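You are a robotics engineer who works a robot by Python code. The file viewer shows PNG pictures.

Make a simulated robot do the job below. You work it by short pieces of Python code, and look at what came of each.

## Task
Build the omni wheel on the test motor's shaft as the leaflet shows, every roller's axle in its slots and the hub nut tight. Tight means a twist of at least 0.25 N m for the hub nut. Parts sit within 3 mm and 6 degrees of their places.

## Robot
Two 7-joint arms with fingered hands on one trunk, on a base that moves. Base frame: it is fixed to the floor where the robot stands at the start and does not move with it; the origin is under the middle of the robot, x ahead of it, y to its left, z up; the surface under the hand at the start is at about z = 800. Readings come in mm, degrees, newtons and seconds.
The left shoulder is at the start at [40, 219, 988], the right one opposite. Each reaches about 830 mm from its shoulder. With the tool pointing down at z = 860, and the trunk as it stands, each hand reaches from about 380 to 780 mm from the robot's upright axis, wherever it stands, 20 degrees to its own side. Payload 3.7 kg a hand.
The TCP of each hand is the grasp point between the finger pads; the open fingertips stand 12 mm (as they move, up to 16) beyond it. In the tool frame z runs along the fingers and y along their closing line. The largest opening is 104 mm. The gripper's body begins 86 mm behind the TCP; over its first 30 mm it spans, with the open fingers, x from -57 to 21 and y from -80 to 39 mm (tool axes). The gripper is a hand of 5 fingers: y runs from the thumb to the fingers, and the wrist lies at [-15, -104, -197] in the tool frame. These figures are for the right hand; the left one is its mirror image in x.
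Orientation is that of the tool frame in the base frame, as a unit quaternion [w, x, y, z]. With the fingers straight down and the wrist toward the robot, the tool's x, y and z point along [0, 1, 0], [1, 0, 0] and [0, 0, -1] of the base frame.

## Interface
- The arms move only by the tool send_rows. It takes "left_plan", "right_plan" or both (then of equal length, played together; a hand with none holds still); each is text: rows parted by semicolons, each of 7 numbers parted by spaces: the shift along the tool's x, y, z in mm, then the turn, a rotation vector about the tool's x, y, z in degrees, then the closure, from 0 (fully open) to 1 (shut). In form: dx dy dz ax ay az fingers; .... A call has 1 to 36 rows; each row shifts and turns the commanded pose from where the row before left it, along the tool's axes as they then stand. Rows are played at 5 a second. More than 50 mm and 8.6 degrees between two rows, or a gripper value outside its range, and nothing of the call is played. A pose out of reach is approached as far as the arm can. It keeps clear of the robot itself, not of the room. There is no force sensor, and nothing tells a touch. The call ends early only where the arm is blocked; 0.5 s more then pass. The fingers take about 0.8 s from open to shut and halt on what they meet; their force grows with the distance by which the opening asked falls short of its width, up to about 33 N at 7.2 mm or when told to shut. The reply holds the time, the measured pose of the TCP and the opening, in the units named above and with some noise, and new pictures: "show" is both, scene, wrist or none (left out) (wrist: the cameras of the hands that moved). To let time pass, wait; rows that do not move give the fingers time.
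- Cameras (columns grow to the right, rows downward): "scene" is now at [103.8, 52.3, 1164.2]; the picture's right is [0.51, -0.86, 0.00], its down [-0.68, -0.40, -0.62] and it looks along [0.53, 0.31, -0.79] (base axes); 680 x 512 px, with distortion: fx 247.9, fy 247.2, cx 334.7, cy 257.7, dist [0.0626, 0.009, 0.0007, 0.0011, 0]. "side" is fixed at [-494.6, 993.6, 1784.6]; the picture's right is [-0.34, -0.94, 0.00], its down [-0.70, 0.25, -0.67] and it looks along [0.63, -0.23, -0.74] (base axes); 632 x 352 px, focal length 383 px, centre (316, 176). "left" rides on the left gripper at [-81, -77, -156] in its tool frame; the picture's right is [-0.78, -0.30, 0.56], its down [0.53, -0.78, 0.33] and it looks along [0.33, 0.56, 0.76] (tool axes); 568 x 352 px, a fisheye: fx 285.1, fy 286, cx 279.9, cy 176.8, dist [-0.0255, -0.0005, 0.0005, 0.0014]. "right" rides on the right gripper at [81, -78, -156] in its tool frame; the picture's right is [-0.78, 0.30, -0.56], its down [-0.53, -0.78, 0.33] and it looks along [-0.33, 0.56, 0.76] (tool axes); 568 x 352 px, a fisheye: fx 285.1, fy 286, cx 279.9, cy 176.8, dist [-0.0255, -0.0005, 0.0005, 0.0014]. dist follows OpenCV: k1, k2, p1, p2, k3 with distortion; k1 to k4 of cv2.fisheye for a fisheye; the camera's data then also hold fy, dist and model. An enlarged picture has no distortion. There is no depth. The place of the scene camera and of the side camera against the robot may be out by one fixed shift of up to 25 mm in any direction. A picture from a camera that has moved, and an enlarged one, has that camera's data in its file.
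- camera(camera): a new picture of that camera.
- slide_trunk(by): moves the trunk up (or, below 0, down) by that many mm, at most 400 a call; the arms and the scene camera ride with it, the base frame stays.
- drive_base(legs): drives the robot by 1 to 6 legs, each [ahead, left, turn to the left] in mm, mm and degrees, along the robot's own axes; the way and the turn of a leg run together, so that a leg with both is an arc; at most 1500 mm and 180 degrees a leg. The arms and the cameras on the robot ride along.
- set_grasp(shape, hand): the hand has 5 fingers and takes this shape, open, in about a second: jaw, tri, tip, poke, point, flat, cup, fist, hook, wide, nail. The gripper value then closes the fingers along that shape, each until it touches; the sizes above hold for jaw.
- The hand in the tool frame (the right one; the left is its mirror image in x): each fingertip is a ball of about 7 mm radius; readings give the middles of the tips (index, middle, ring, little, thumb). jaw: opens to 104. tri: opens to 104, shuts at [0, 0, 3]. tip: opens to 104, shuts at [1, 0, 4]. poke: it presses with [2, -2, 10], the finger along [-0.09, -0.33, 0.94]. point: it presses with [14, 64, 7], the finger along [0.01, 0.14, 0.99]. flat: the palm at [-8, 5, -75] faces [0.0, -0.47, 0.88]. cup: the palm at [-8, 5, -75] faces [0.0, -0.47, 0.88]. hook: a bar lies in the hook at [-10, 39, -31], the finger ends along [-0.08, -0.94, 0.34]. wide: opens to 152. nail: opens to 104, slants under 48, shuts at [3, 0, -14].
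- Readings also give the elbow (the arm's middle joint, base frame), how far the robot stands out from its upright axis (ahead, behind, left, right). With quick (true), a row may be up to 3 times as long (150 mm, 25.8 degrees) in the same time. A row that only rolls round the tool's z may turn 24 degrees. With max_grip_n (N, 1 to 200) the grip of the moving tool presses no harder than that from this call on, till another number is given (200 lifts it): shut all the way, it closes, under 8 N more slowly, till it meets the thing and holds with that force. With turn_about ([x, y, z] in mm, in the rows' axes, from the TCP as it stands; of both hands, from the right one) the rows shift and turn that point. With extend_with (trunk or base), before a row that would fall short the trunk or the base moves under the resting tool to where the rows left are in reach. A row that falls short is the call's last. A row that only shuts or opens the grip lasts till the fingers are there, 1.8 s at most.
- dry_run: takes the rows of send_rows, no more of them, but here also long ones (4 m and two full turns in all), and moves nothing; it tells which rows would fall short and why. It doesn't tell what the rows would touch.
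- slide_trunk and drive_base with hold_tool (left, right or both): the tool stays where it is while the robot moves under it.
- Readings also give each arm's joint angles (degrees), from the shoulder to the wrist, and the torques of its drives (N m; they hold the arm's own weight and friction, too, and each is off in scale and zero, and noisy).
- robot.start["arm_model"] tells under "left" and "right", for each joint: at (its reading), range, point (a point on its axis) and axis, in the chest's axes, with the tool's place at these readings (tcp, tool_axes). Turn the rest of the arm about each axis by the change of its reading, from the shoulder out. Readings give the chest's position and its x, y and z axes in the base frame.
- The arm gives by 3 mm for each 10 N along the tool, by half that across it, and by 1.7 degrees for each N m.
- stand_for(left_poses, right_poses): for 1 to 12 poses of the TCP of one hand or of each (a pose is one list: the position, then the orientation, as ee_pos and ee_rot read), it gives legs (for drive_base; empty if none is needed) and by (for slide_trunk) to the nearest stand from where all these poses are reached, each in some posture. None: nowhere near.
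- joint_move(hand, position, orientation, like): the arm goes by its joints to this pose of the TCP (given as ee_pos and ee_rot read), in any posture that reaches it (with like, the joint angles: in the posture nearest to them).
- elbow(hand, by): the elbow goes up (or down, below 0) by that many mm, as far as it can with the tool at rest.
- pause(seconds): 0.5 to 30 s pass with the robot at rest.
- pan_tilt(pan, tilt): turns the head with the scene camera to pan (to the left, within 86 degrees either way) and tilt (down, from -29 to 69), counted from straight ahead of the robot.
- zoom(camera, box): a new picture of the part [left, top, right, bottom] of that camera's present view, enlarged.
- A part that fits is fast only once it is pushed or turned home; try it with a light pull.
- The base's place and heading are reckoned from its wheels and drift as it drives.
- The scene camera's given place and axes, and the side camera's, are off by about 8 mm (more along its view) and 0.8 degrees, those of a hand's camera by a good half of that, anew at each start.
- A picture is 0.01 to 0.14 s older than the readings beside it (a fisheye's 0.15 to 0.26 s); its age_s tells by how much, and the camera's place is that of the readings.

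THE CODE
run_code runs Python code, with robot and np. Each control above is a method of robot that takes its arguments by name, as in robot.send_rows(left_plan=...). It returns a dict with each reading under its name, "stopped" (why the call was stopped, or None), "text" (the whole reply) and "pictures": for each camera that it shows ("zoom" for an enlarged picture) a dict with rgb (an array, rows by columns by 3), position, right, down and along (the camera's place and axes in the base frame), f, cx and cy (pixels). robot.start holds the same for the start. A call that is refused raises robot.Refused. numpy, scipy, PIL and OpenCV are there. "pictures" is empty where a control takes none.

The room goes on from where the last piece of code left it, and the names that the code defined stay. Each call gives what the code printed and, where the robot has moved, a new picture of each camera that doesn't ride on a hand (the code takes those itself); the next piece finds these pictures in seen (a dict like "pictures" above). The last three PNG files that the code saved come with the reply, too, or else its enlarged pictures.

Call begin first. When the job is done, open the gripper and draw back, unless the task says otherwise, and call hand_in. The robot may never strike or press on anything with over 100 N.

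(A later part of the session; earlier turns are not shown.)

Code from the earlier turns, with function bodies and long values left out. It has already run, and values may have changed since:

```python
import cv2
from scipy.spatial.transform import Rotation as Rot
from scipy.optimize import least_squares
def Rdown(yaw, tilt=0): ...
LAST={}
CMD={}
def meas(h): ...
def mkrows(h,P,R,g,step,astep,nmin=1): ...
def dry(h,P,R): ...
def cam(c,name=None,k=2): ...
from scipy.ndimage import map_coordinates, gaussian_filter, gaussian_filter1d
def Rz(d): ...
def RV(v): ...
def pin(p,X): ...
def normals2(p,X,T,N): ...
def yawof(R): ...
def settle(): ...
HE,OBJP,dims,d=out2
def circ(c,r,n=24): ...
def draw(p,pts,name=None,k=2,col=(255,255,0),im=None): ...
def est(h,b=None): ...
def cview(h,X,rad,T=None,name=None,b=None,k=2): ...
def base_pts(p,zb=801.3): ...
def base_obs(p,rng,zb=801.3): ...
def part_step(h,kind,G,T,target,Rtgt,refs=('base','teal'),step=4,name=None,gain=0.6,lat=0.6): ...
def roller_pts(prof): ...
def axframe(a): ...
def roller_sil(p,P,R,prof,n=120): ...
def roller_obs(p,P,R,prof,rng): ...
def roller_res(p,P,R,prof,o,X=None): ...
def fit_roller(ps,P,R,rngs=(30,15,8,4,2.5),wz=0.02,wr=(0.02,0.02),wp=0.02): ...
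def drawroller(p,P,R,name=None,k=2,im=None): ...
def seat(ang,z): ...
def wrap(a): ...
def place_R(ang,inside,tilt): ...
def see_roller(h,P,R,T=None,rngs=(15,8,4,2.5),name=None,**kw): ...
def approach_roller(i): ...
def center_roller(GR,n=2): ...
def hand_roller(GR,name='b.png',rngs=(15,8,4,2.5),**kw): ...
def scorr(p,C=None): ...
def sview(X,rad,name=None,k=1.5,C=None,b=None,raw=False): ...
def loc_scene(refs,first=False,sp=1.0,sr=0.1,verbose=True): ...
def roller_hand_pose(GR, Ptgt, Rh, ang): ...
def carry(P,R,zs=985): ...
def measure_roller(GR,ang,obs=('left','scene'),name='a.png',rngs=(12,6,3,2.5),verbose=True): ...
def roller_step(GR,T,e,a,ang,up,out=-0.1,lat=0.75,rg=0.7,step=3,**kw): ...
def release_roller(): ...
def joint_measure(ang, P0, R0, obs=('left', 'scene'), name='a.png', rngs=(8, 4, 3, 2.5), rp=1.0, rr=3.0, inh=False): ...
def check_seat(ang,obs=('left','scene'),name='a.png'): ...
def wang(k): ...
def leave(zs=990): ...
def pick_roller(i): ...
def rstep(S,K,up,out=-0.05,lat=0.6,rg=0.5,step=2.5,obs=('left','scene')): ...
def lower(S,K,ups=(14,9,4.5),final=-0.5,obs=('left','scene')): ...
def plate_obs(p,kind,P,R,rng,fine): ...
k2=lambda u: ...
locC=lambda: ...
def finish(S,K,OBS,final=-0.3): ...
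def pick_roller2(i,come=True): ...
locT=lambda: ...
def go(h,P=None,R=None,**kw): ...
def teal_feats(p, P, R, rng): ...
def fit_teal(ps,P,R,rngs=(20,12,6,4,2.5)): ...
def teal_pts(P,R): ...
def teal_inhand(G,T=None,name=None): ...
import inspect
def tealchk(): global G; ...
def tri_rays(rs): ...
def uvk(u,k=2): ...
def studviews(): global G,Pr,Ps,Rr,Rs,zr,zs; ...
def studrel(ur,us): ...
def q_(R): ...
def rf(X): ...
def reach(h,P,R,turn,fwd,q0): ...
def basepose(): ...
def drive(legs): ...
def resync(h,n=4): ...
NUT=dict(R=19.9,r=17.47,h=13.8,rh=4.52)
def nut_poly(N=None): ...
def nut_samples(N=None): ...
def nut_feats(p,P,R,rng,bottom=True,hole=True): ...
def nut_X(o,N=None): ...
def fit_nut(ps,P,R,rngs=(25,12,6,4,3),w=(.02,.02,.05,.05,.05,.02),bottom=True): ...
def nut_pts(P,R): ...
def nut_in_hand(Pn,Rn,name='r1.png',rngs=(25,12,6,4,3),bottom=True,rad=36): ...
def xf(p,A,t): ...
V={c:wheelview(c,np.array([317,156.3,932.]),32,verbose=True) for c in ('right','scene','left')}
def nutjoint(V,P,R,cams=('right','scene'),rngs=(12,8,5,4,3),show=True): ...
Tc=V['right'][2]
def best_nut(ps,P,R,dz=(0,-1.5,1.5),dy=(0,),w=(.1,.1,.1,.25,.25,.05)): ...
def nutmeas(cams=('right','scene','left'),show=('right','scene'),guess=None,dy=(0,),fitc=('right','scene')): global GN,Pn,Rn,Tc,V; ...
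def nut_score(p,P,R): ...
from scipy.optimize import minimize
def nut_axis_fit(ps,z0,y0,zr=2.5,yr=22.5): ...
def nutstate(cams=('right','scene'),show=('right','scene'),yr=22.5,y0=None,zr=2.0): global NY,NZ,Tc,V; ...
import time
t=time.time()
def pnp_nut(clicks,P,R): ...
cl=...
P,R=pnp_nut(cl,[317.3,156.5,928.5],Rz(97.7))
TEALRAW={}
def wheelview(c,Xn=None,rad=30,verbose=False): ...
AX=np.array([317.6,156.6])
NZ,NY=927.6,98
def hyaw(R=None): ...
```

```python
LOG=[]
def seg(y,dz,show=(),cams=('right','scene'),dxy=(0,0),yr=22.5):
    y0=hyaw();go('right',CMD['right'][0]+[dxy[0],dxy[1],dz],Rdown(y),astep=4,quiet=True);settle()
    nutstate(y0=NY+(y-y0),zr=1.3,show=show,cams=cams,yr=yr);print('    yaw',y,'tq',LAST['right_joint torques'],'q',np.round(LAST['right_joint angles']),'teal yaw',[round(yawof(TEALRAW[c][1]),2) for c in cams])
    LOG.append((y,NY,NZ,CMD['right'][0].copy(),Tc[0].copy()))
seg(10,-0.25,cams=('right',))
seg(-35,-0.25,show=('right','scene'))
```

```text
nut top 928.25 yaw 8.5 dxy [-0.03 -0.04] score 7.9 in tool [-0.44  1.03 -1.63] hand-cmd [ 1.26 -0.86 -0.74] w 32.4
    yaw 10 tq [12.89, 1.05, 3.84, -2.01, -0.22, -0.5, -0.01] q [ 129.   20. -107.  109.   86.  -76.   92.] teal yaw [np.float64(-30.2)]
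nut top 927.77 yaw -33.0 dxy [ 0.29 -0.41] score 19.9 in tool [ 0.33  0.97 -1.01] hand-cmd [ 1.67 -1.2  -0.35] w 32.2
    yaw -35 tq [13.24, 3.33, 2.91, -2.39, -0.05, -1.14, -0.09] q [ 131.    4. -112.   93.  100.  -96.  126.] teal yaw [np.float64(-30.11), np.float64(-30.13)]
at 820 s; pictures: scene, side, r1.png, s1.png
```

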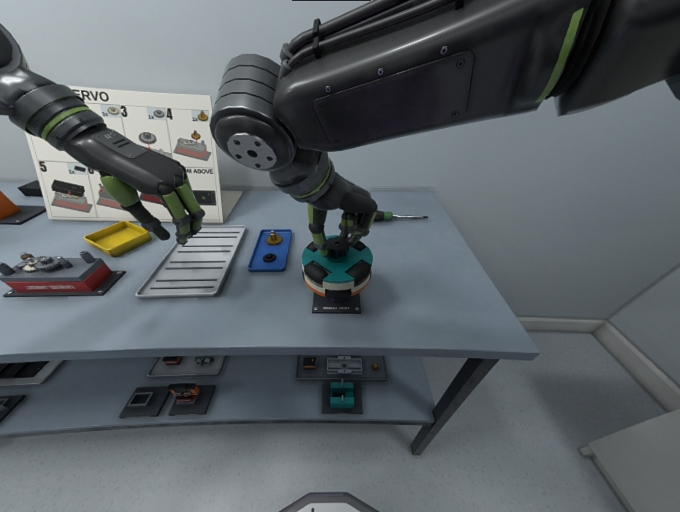

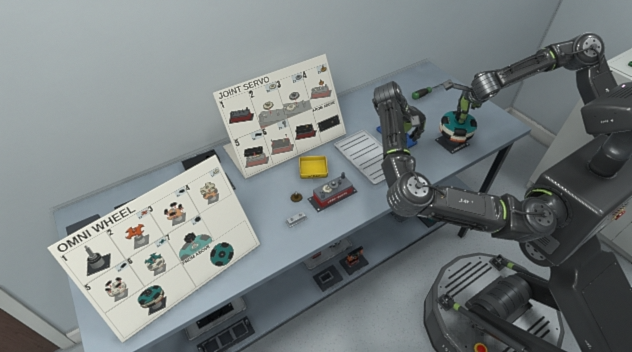

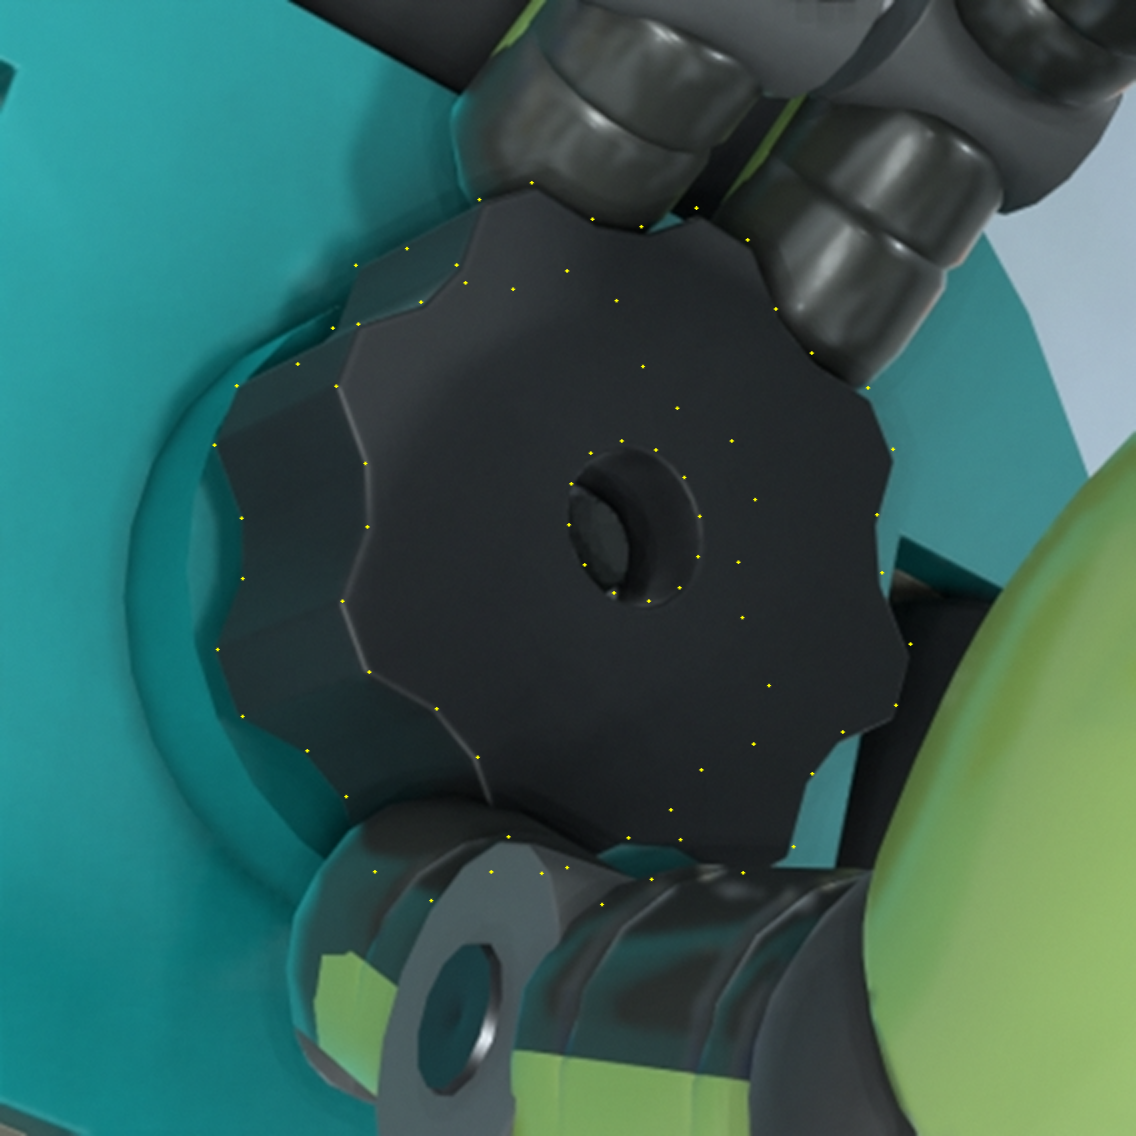

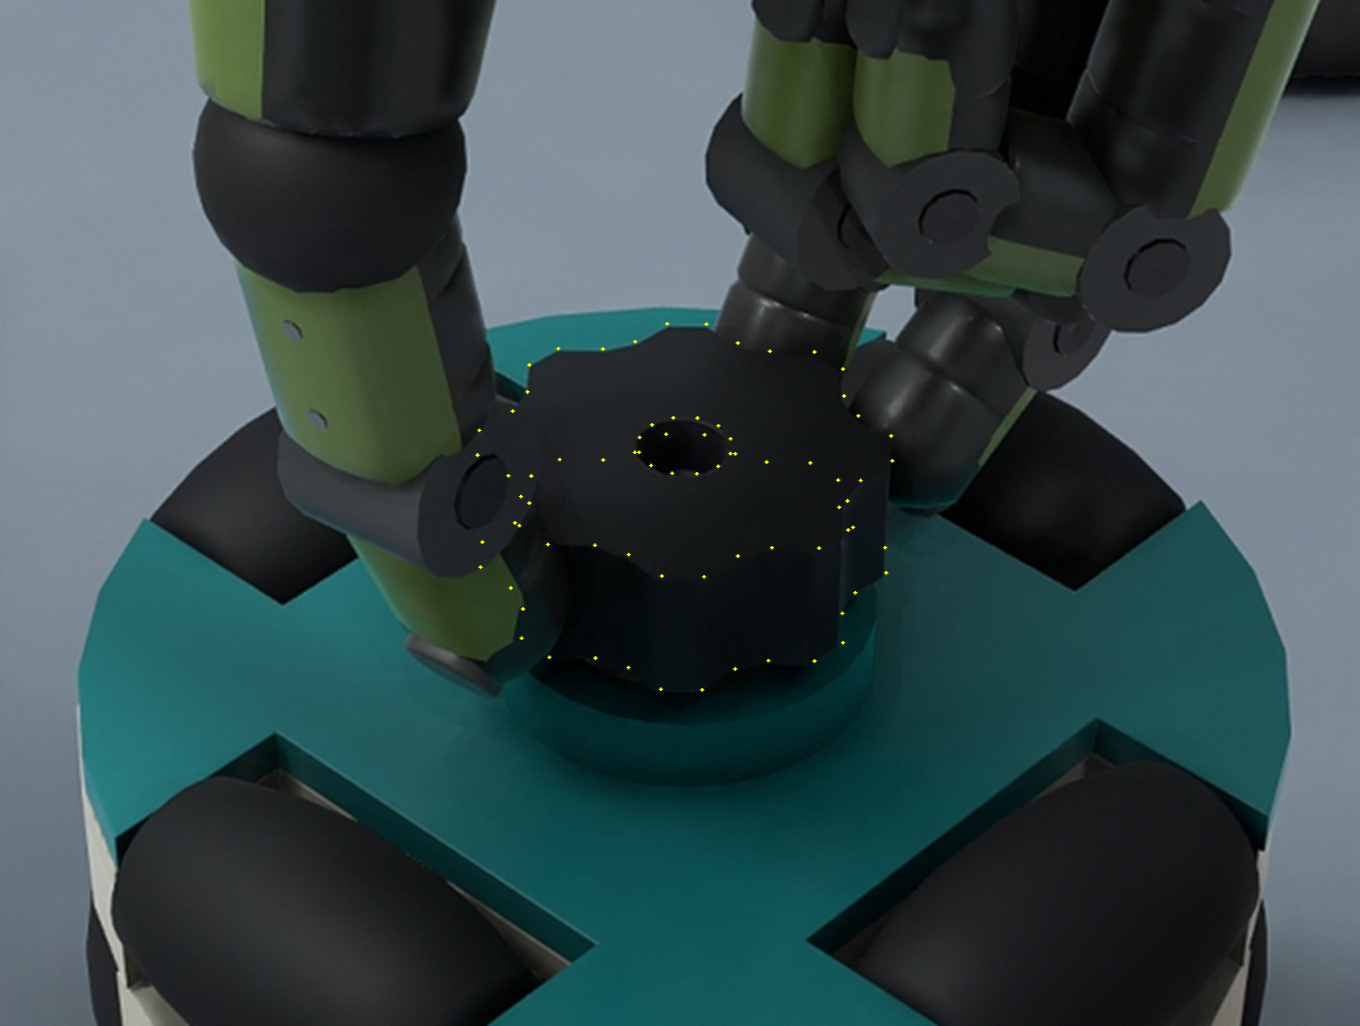

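```python
def back(y=100,z=None,xy=(315.7,157.9),show=()):
    go('right',CMD['right'][0]+[0,0,0.6],g=0.48,hold=3,quiet=True)
    z=NZ-0.2 if z is None else z
    go('right',np.array([*xy,z]),Rdown(y),astep=7.5,quiet=True);settle()
    nutstate(zr=1.3,show=show);print('    free; tq',LAST['right_joint torques'],'teal yaw',[round(yawof(TEALRAW[c][1]),2) for c in ('right','scene')])
back(show=('right','scene'))
```

```text
nut top 927.66 yaw -34.2 dxy [0.16 0.15] score 24.1 in tool [-1.51 -0.03 -0.1 ] hand-cmd [ 0.57 -1.38 -0.01] w 54.2
    free; tq [15.87, 0.61, 5.83, -1.03, 0.14, 0.69, 0.07] teal yaw [np.float64(-30.1), np.float64(-30.04)]
at 827 s; pictures: scene, side, r1.png, s1.png
```

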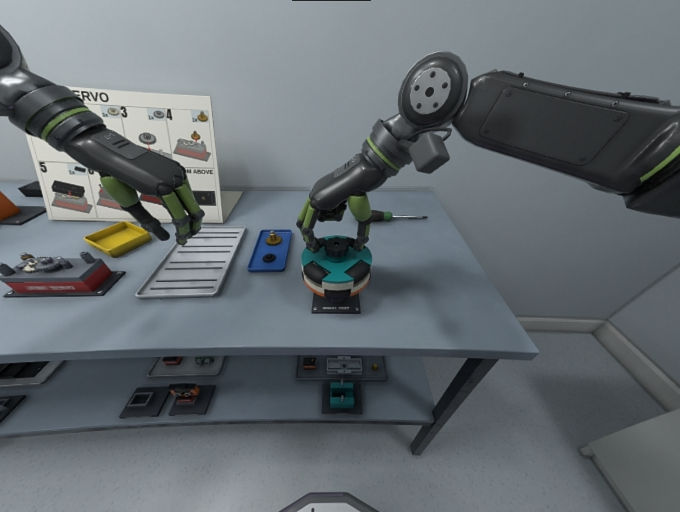

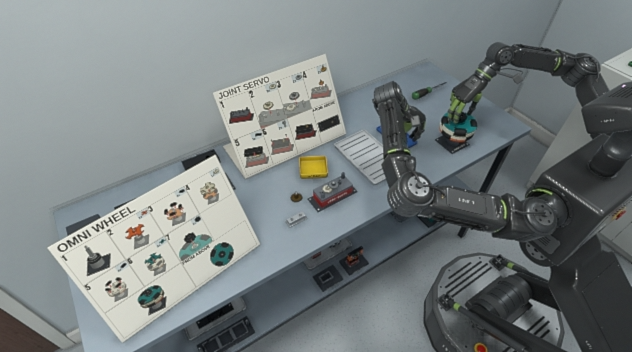

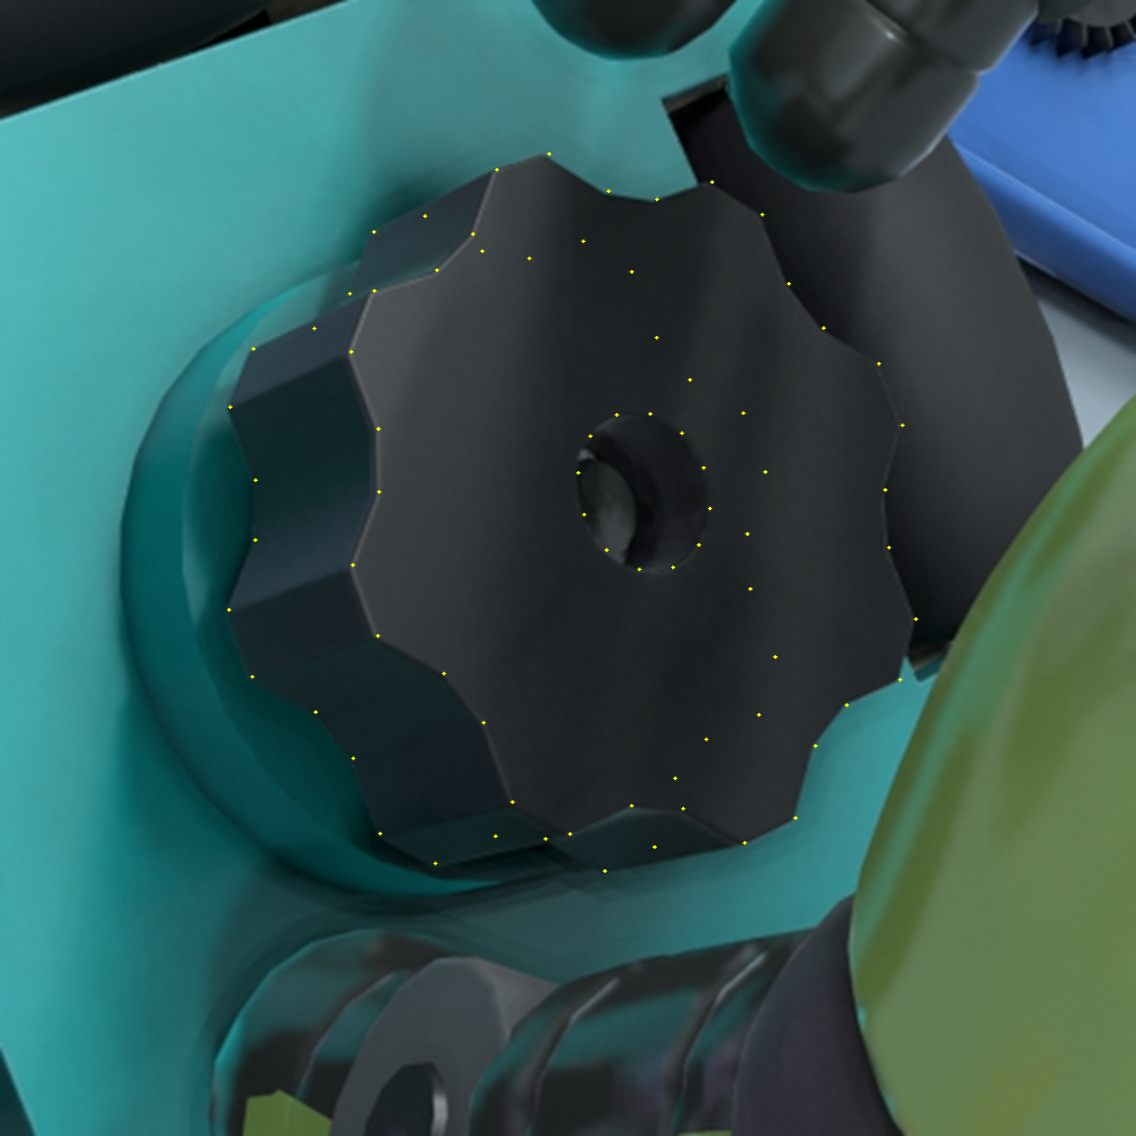

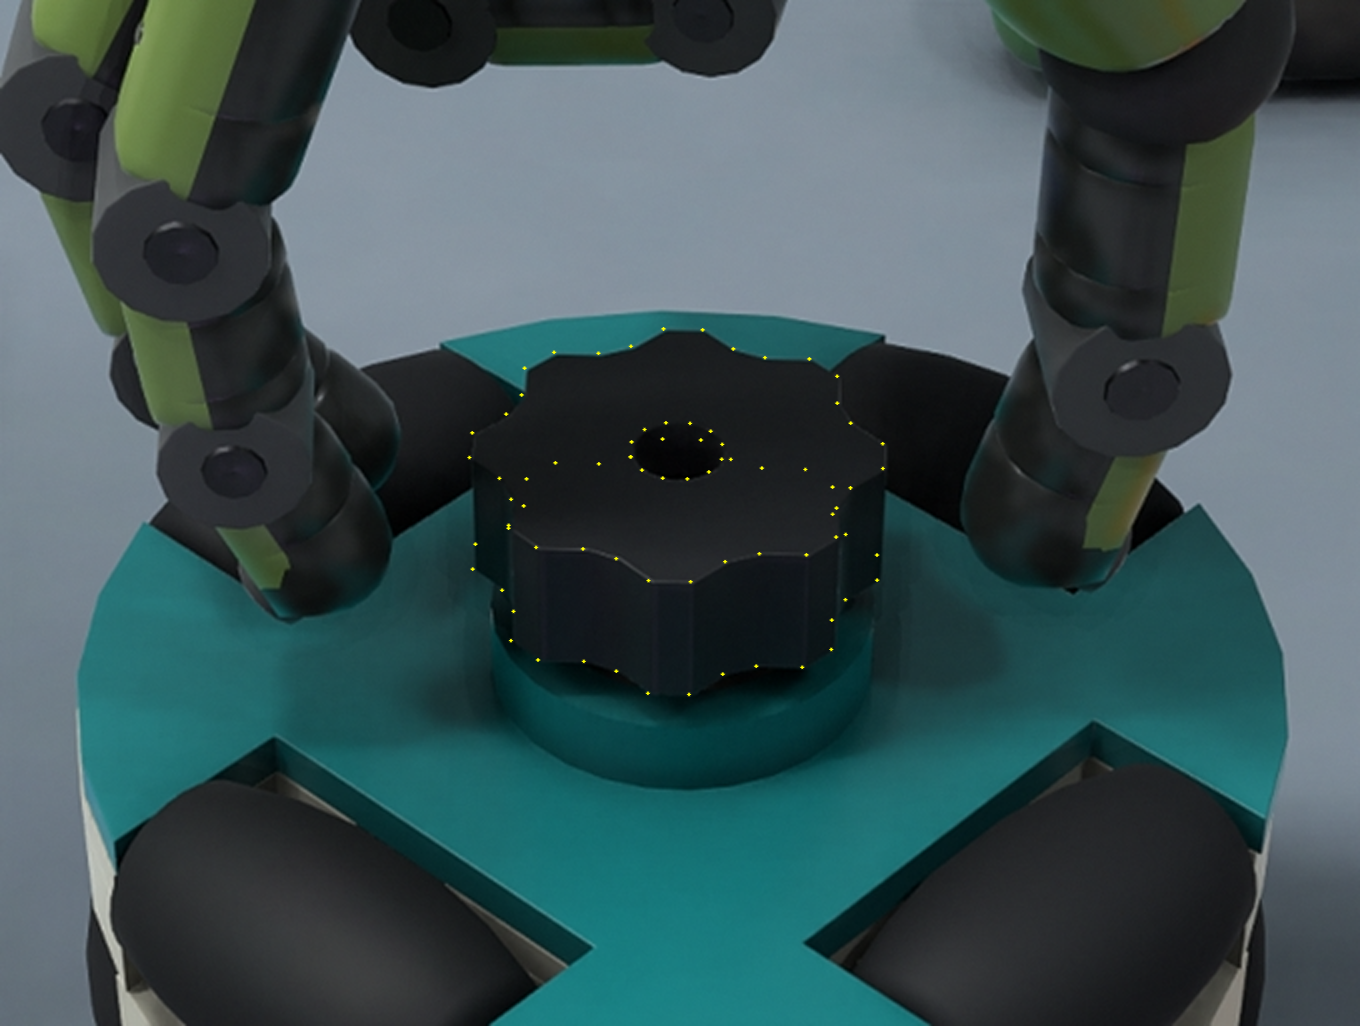

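```python
HIST=[(0,928.08),(131.7,NZ)];TOT=131.7
def stroke(y1=-35,grip=6,push=0.8,pitch=1.25,show=(),y0=100):
    global NY,TOT
    ny0=NY
    go('right',np.array([316.6,157.9,NZ-1.3]),step=1,quiet=True)
    go('right',g=1.0,hold=3,max_grip_n=grip,quiet=True)
    go('right',CMD['right'][0]+[-0.3,0,-push],quiet=True)
    d=hyaw()-y1
    go('right',CMD['right'][0]+[-0.3,-0.2,-pitch*d/360],Rdown(y1),astep=5,quiet=True);settle()
    print('end tq',LAST['right_joint torques'],'w',LAST['right_width'],'tips',np.array(LAST['right_fingertips'])[[0,1,4]].tolist())
    NY=NY-d;back(y=y0,z=NZ-0.7,xy=(316.5,157.9),show=show);TOT+=ny0-NY;HIST.append((TOT,NZ));print('== turned',round(ny0-NY,1),'total',round(TOT),'top',round(NZ,2))
for i in range(3): stroke(show=('right','scene') if i==2 else ())
```

```text
end tq [13.6, 3.36, 3.7, -2.69, -0.1, -0.53, -0.02] w 32.0 tips [[8.4, 23.2, 3.6], [-8.3, 21.7, 5.1], [1.3, -24.8, 2.7]]
nut top 927.23 yaw -167.9 dxy [0.16 0.15] score 23.1 in tool [-1.33 -0.05 -0.51] hand-cmd [-0.05 -1.32 -0.25] w 54.8
    free; tq [15.71, 0.91, 5.8, -1.13, 0.16, 0.69, 0.07] teal yaw [np.float64(-30.03), np.float64(-30.03)]
== turned 133.7 total 265 top 927.23
end tq [13.81, 3.47, 3.23, -2.41, 0.05, -1.32, -0.11] w 29.0 tips [[8.6, 22.2, 4.9], [-8.2, 24.2, 4.4], [-0.1, -25.3, 3.6]]
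nut top 926.79 yaw -302.2 dxy [0.03 0.13] score 22.6 in tool [-0.48  0.84  1.55] hand-cmd [ 0.8  -2.07  1.82] w 54.6
    free; tq [16.0, 0.27, 5.77, -1.04, 0.14, 0.71, 0.07] teal yaw [np.float64(-29.99), np.float64(-30.07)]
== turned 134.3 total 400 top 926.79
end tq [13.38, 3.41, 3.1, -2.56, -0.03, -0.98, -0.08] w 32.9 tips [[8.7, 23.3, 3.6], [-8.1, 22.7, 4.3], [-0.3, -25.2, 3.2]]
nut top 926.24 yaw -435.0 dxy [0.16 0.16] score 21.5 in tool [-1.54 -0.15  3.55] hand-cmd [-0.27 -1.27  3.71] w 54.3
    free; tq [15.81, 0.34, 5.78, -1.1, 0.17, 0.69, 0.07] teal yaw [np.float64(-30.08), np.float64(-30.07)]
== turned 132.8 total 532 top 926.24
at 875 s; pictures: scene, side, r1.png, s1.png
```

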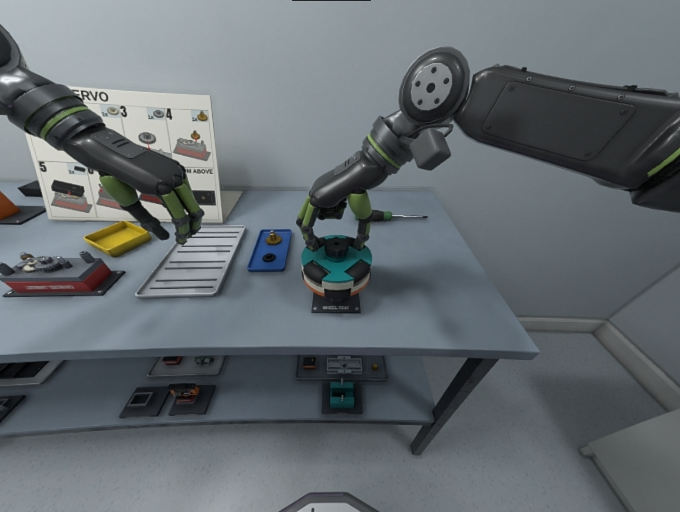

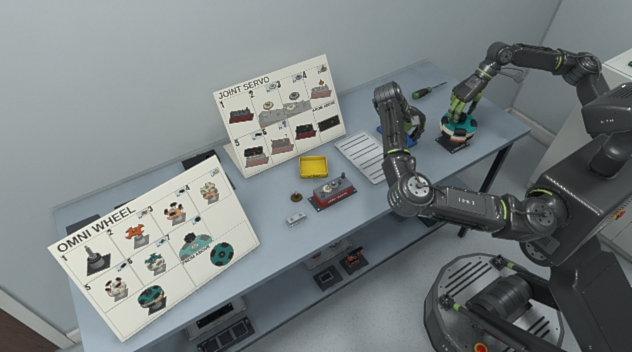

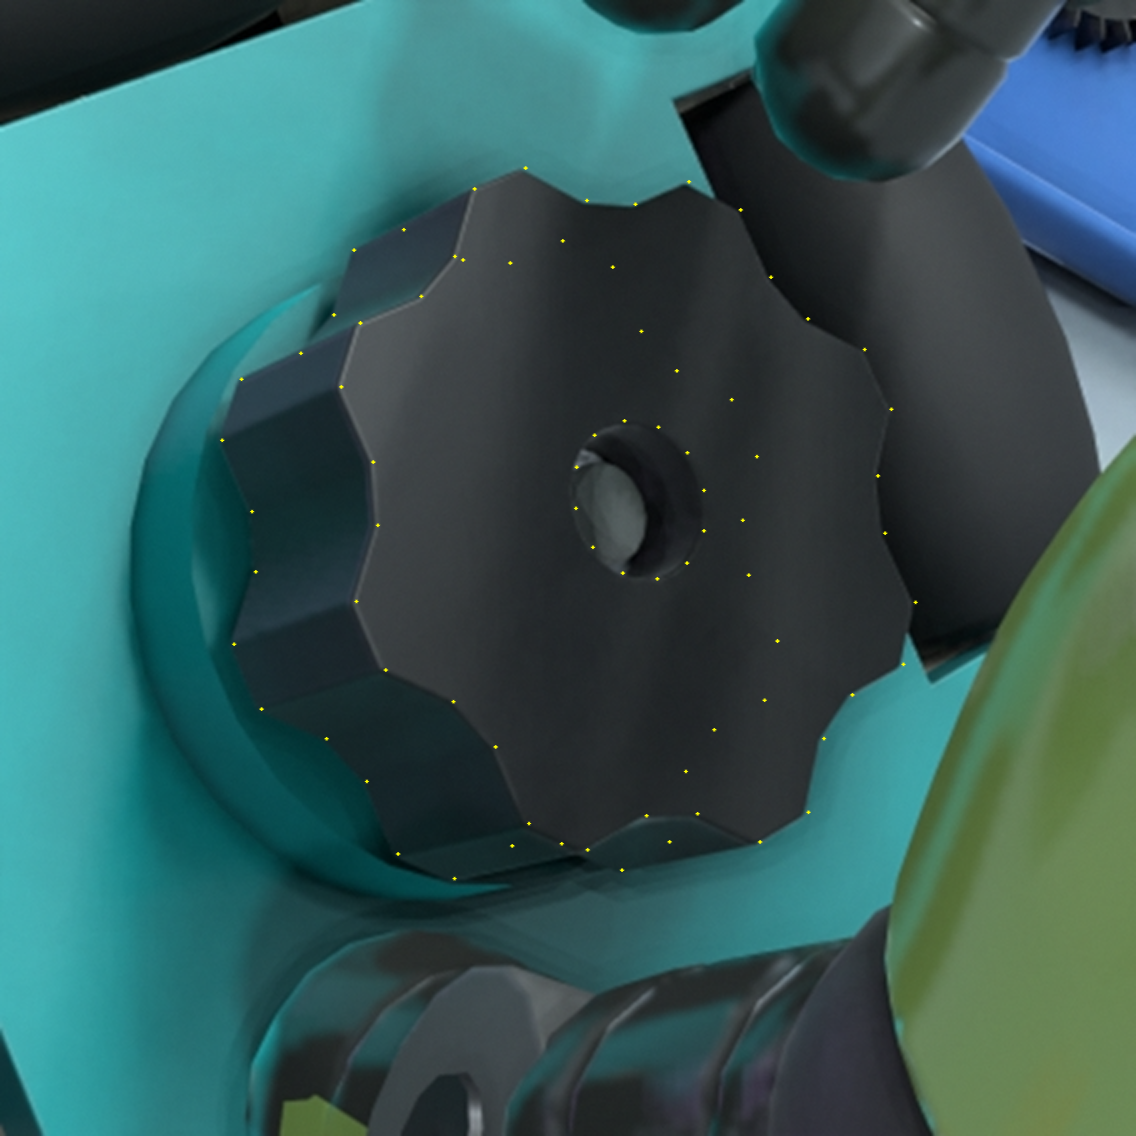

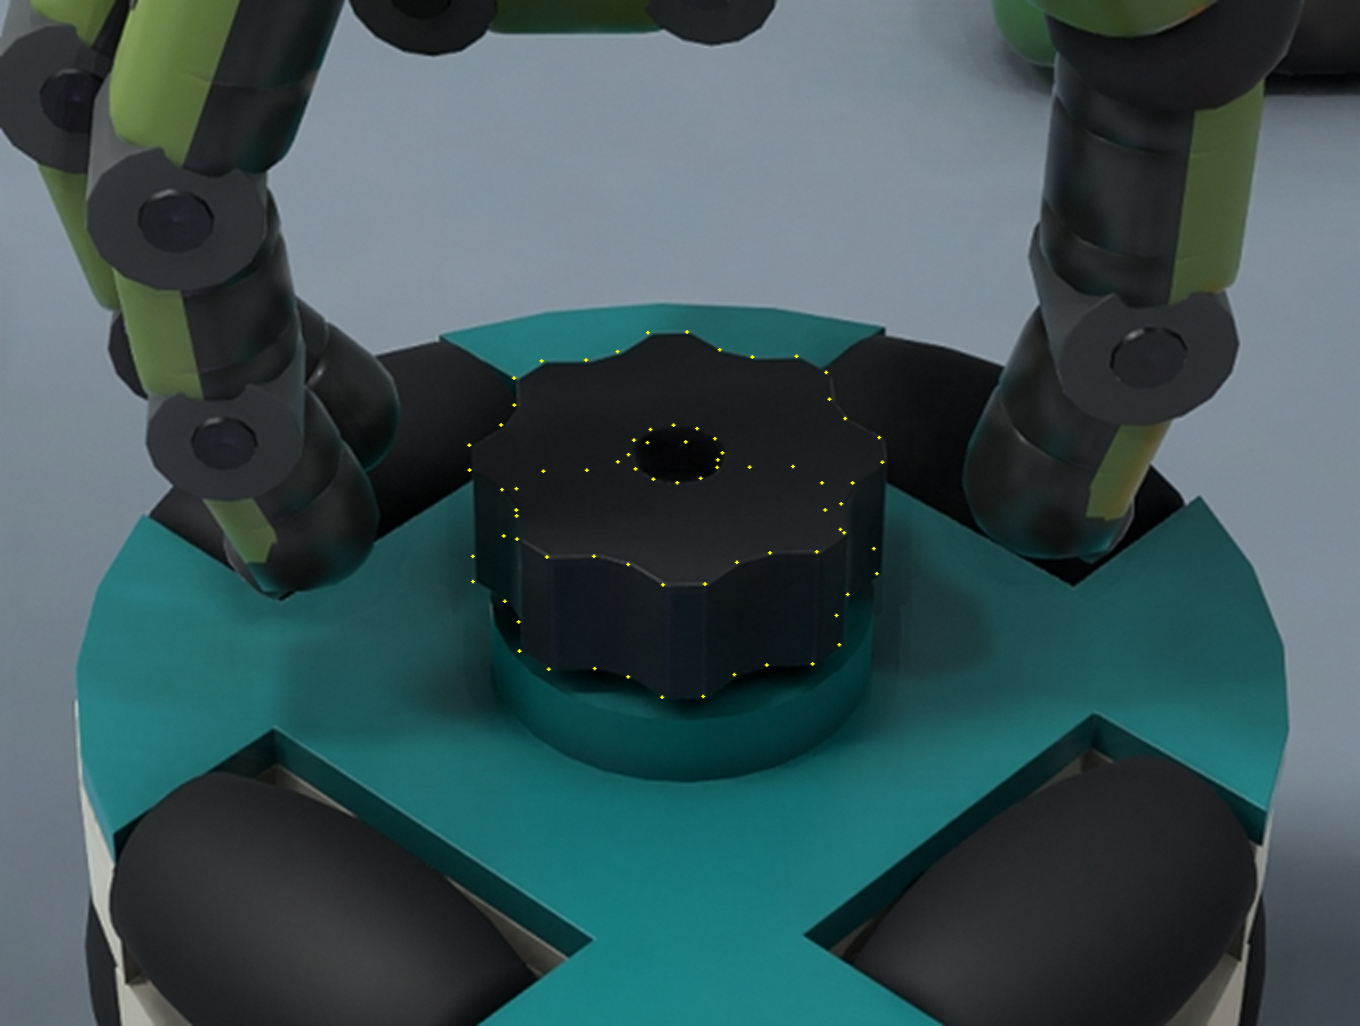

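```python
def rebase():
    print('   rebase rot',np.degrees(Rot.from_matrix(Tc[1]@CMD['right'][1].T).as_rotvec()));CMD['right']=(Tc[0].copy(),Tc[1].copy())
NC=np.array([317.75,156.75])
def regrip_pose(y,depth=1.6): 
    R=Rdown(y);return np.array([*NC,NZ])-R@np.array([-0.2,0.3,-depth]),R
def stroke(y1=-35,grip=6,push=0.4,pitch=1.25,show=(),y0=100):
    global NY,TOT
    ny0=NY;rebase()
    go('right',*regrip_pose(y0),step=1.5,quiet=True)
    go('right',g=1.0,hold=3,max_grip_n=grip,quiet=True)
    d=hyaw()-y1
    go('right',CMD['right'][0]+[-0.9,0,-push-pitch*d/360],Rdown(y1),astep=5,quiet=True);settle()
    print('end tq',LAST['right_joint torques'],'w',LAST['right_width'],'tips',np.array(LAST['right_fingertips'])[[0,1,4]].tolist(),'meas-cmd',meas('right')[0]-CMD['right'][0])
    go('right',CMD['right'][0]+[0,0,0.6],g=0.48,hold=3,quiet=True)
    NY=NY-d;go('right',regrip_pose(y0)[0]+[0,0,0.3],Rdown(y0),astep=7.5,quiet=True);settle()
    nutstate(zr=1.3,show=show);print('    teal yaw',[round(yawof(TEALRAW[c][1]),2) for c in ('right','scene')])
    TOT+=ny0-NY;HIST.append((TOT,NZ));print('== turned',round(ny0-NY,1),'total',round(TOT),'top',round(NZ,2));return ny0-NY
for i in range(3):
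    t=stroke(show=('right','scene') if i==2 else ())
    if abs(t-134)>5: break
```

```text
rebase rot [ 0.08  0.13 -0.04]
end tq [13.57, 3.35, 3.31, -2.85, -0.06, -0.9, -0.08] w 32.2 tips [[9.1, 22.2, 4.5], [-8.4, 22.5, 4.0], [0.0, -24.8, 2.4]] meas-cmd [ 0.59 -0.22 -0.48]
nut top 925.95 yaw -569.8 dxy [0.01 0.13] score 20.2 in tool [ 0.1   0.3  -1.52] hand-cmd [ 0.17  0.02 -0.5 ] w 54.0
    teal yaw [np.float64(-29.97), np.float64(-30.04)]
== turned 134.8 total 667 top 925.95
   rebase rot [-0.37 -0.27 -0.03]
end tq [12.2, 3.28, 2.48, -2.81, -0.2, -0.47, -0.01] w 31.0 tips [[7.7, 22.3, 4.3], [-8.8, 22.5, 4.0], [0.3, -25.5, 3.3]] meas-cmd [0.79 0.98 1.51]
nut top 925.62 yaw -700.3 dxy [-0.02 -0.03] score 17.8 in tool [ 0.32  0.23 -0.55] hand-cmd [ 0.33 -0.01  0.41] w 54.5
    teal yaw [np.float64(-30.12), np.float64(-30.05)]
== turned 130.5 total 798 top 925.62
   rebase rot [0.6  0.28 0.12]
end tq [14.01, 3.7, 3.73, -3.21, -0.25, -0.65, -0.01] w 30.2 tips [[9.1, 22.8, 3.9], [-9.8, 21.7, 4.4], [-0.2, -25.2, 3.2]] meas-cmd [-0.21  0.18  1.55]
nut top 925.16 yaw -833.2 dxy [ 0.08 -0.1 ] score 18.6 in tool [-0.13  0.29 -1.41] hand-cmd [-0.01 -0.24 -0.57] w 54.1
    teal yaw [np.float64(-30.02), np.float64(-30.04)]
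== turned 132.9 total 931 top 925.16
at 922 s; pictures: scene, side, r1.png, s1.png
```

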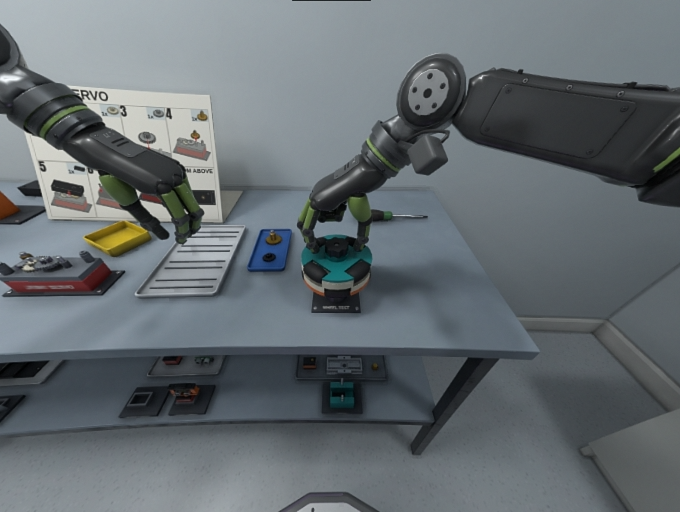

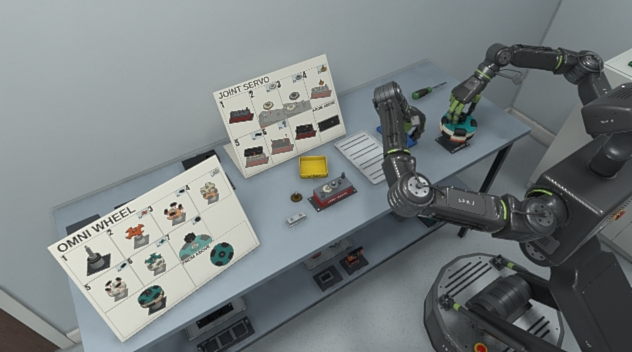

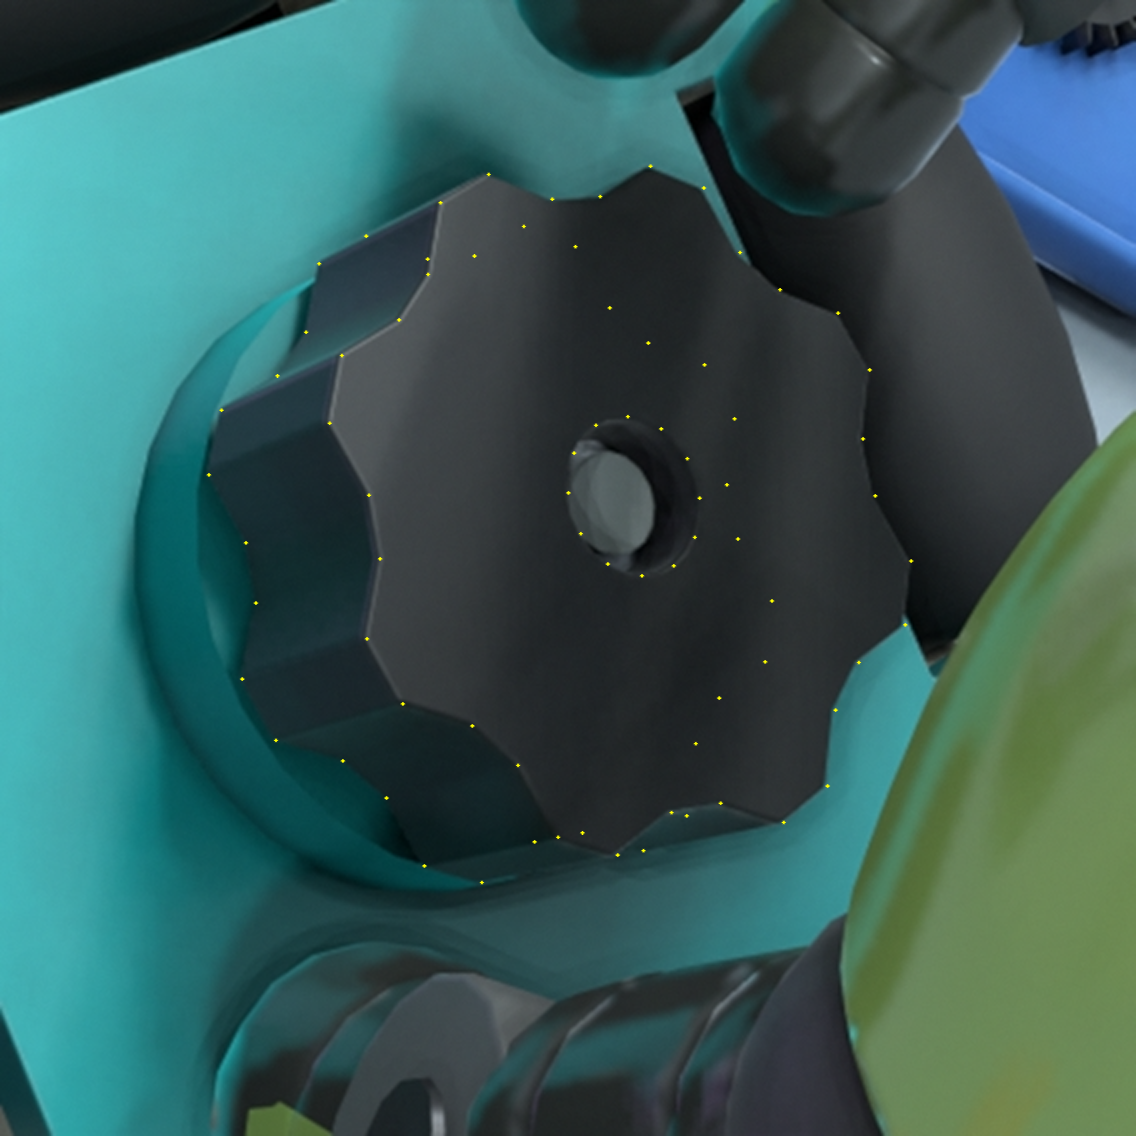

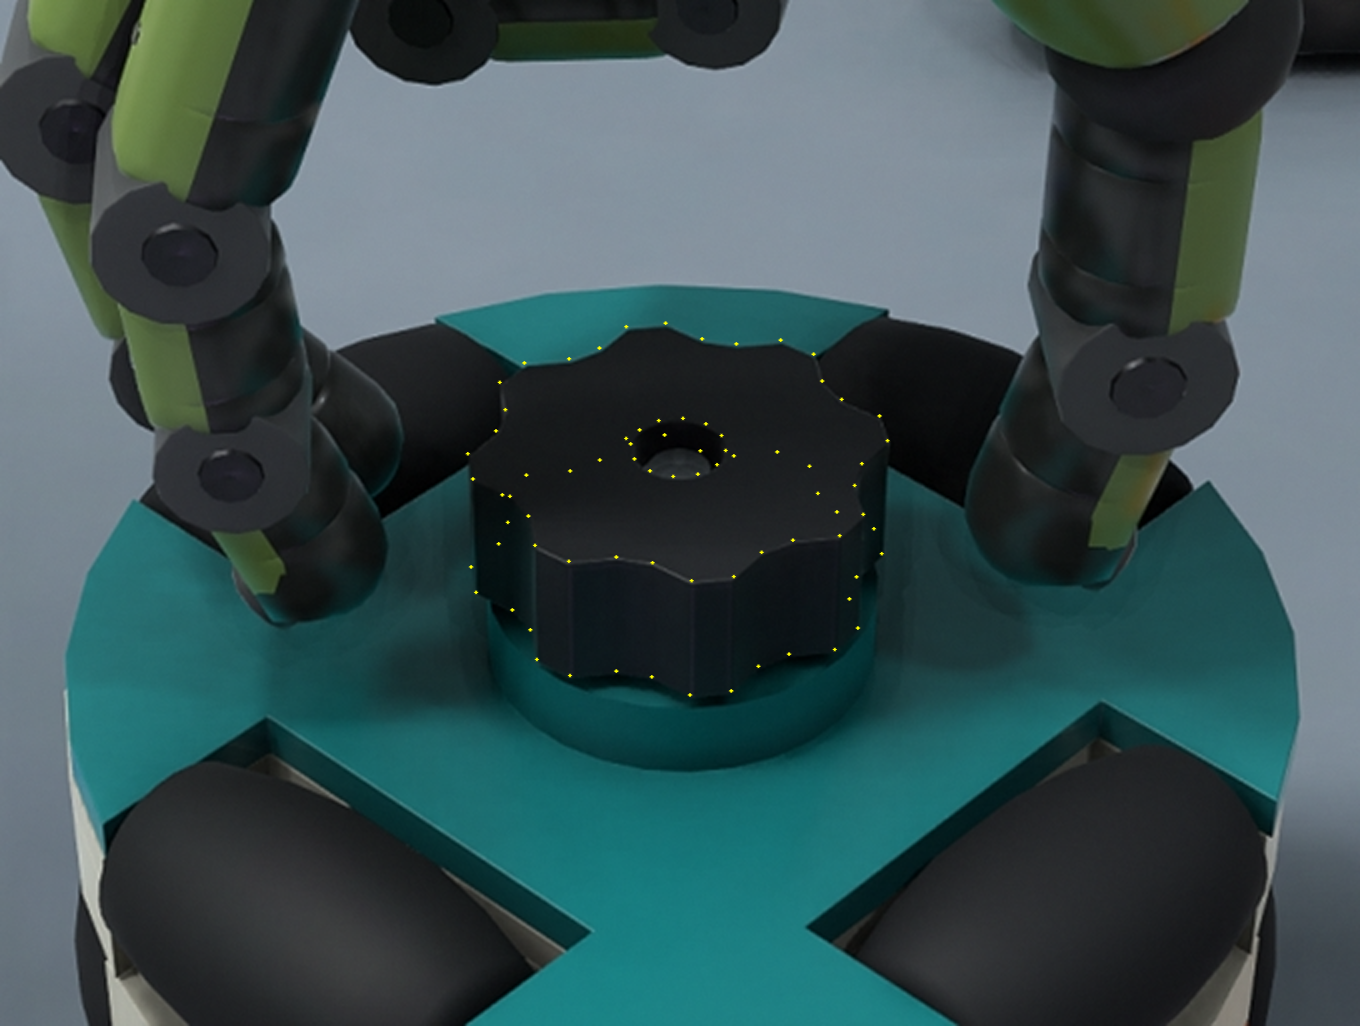

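```python
for i in range(2):
    t=stroke(show=('right','scene') if i==1 else ())
    if abs(t-134)>6: break
pl=cview('left',np.array([317,156,912.]),45,name='l1.png')
```

```text
rebase rot [-0.45 -0.06 -0.11]
end tq [13.33, 3.18, 3.71, -2.88, 0.14, -0.56, -0.06] w 31.3 tips [[9.2, 22.4, 3.3], [-8.9, 22.8, 5.2], [1.2, -25.3, 2.3]] meas-cmd [-0.51  0.58  2.01]
nut top 924.88 yaw -966.4 dxy [-0.1  -0.17] score 20.9 in tool [ 0.28 -0.46  0.05] hand-cmd [0.09 0.52 1.07] w 54.2
    teal yaw [np.float64(-29.68), np.float64(-30.05)]
== turned 133.3 total 1064 top 924.88
   rebase rot [-0.05 -0.26 -0.41]
end tq [15.26, 4.67, 3.6, -4.57, -1.21, -0.59, 0.14] w 31.8 tips [[9.5, 22.8, 4.0], [-8.7, 23.1, 4.5], [-1.3, -25.8, 3.2]] meas-cmd [-0.61 -0.22  2.29]
nut top 924.15 yaw -1097.2 dxy [-0.04 -0.1 ] score 24.1 in tool [-0.19  0.06 -0.15] hand-cmd [-0.23 -0.01  0.42] w 54.7
    teal yaw [np.float64(-30.14), np.float64(-30.04)]
== turned 130.8 total 1195 top 924.15
at 955 s; pictures: scene, side, r1.png, s1.png, l1.png
```

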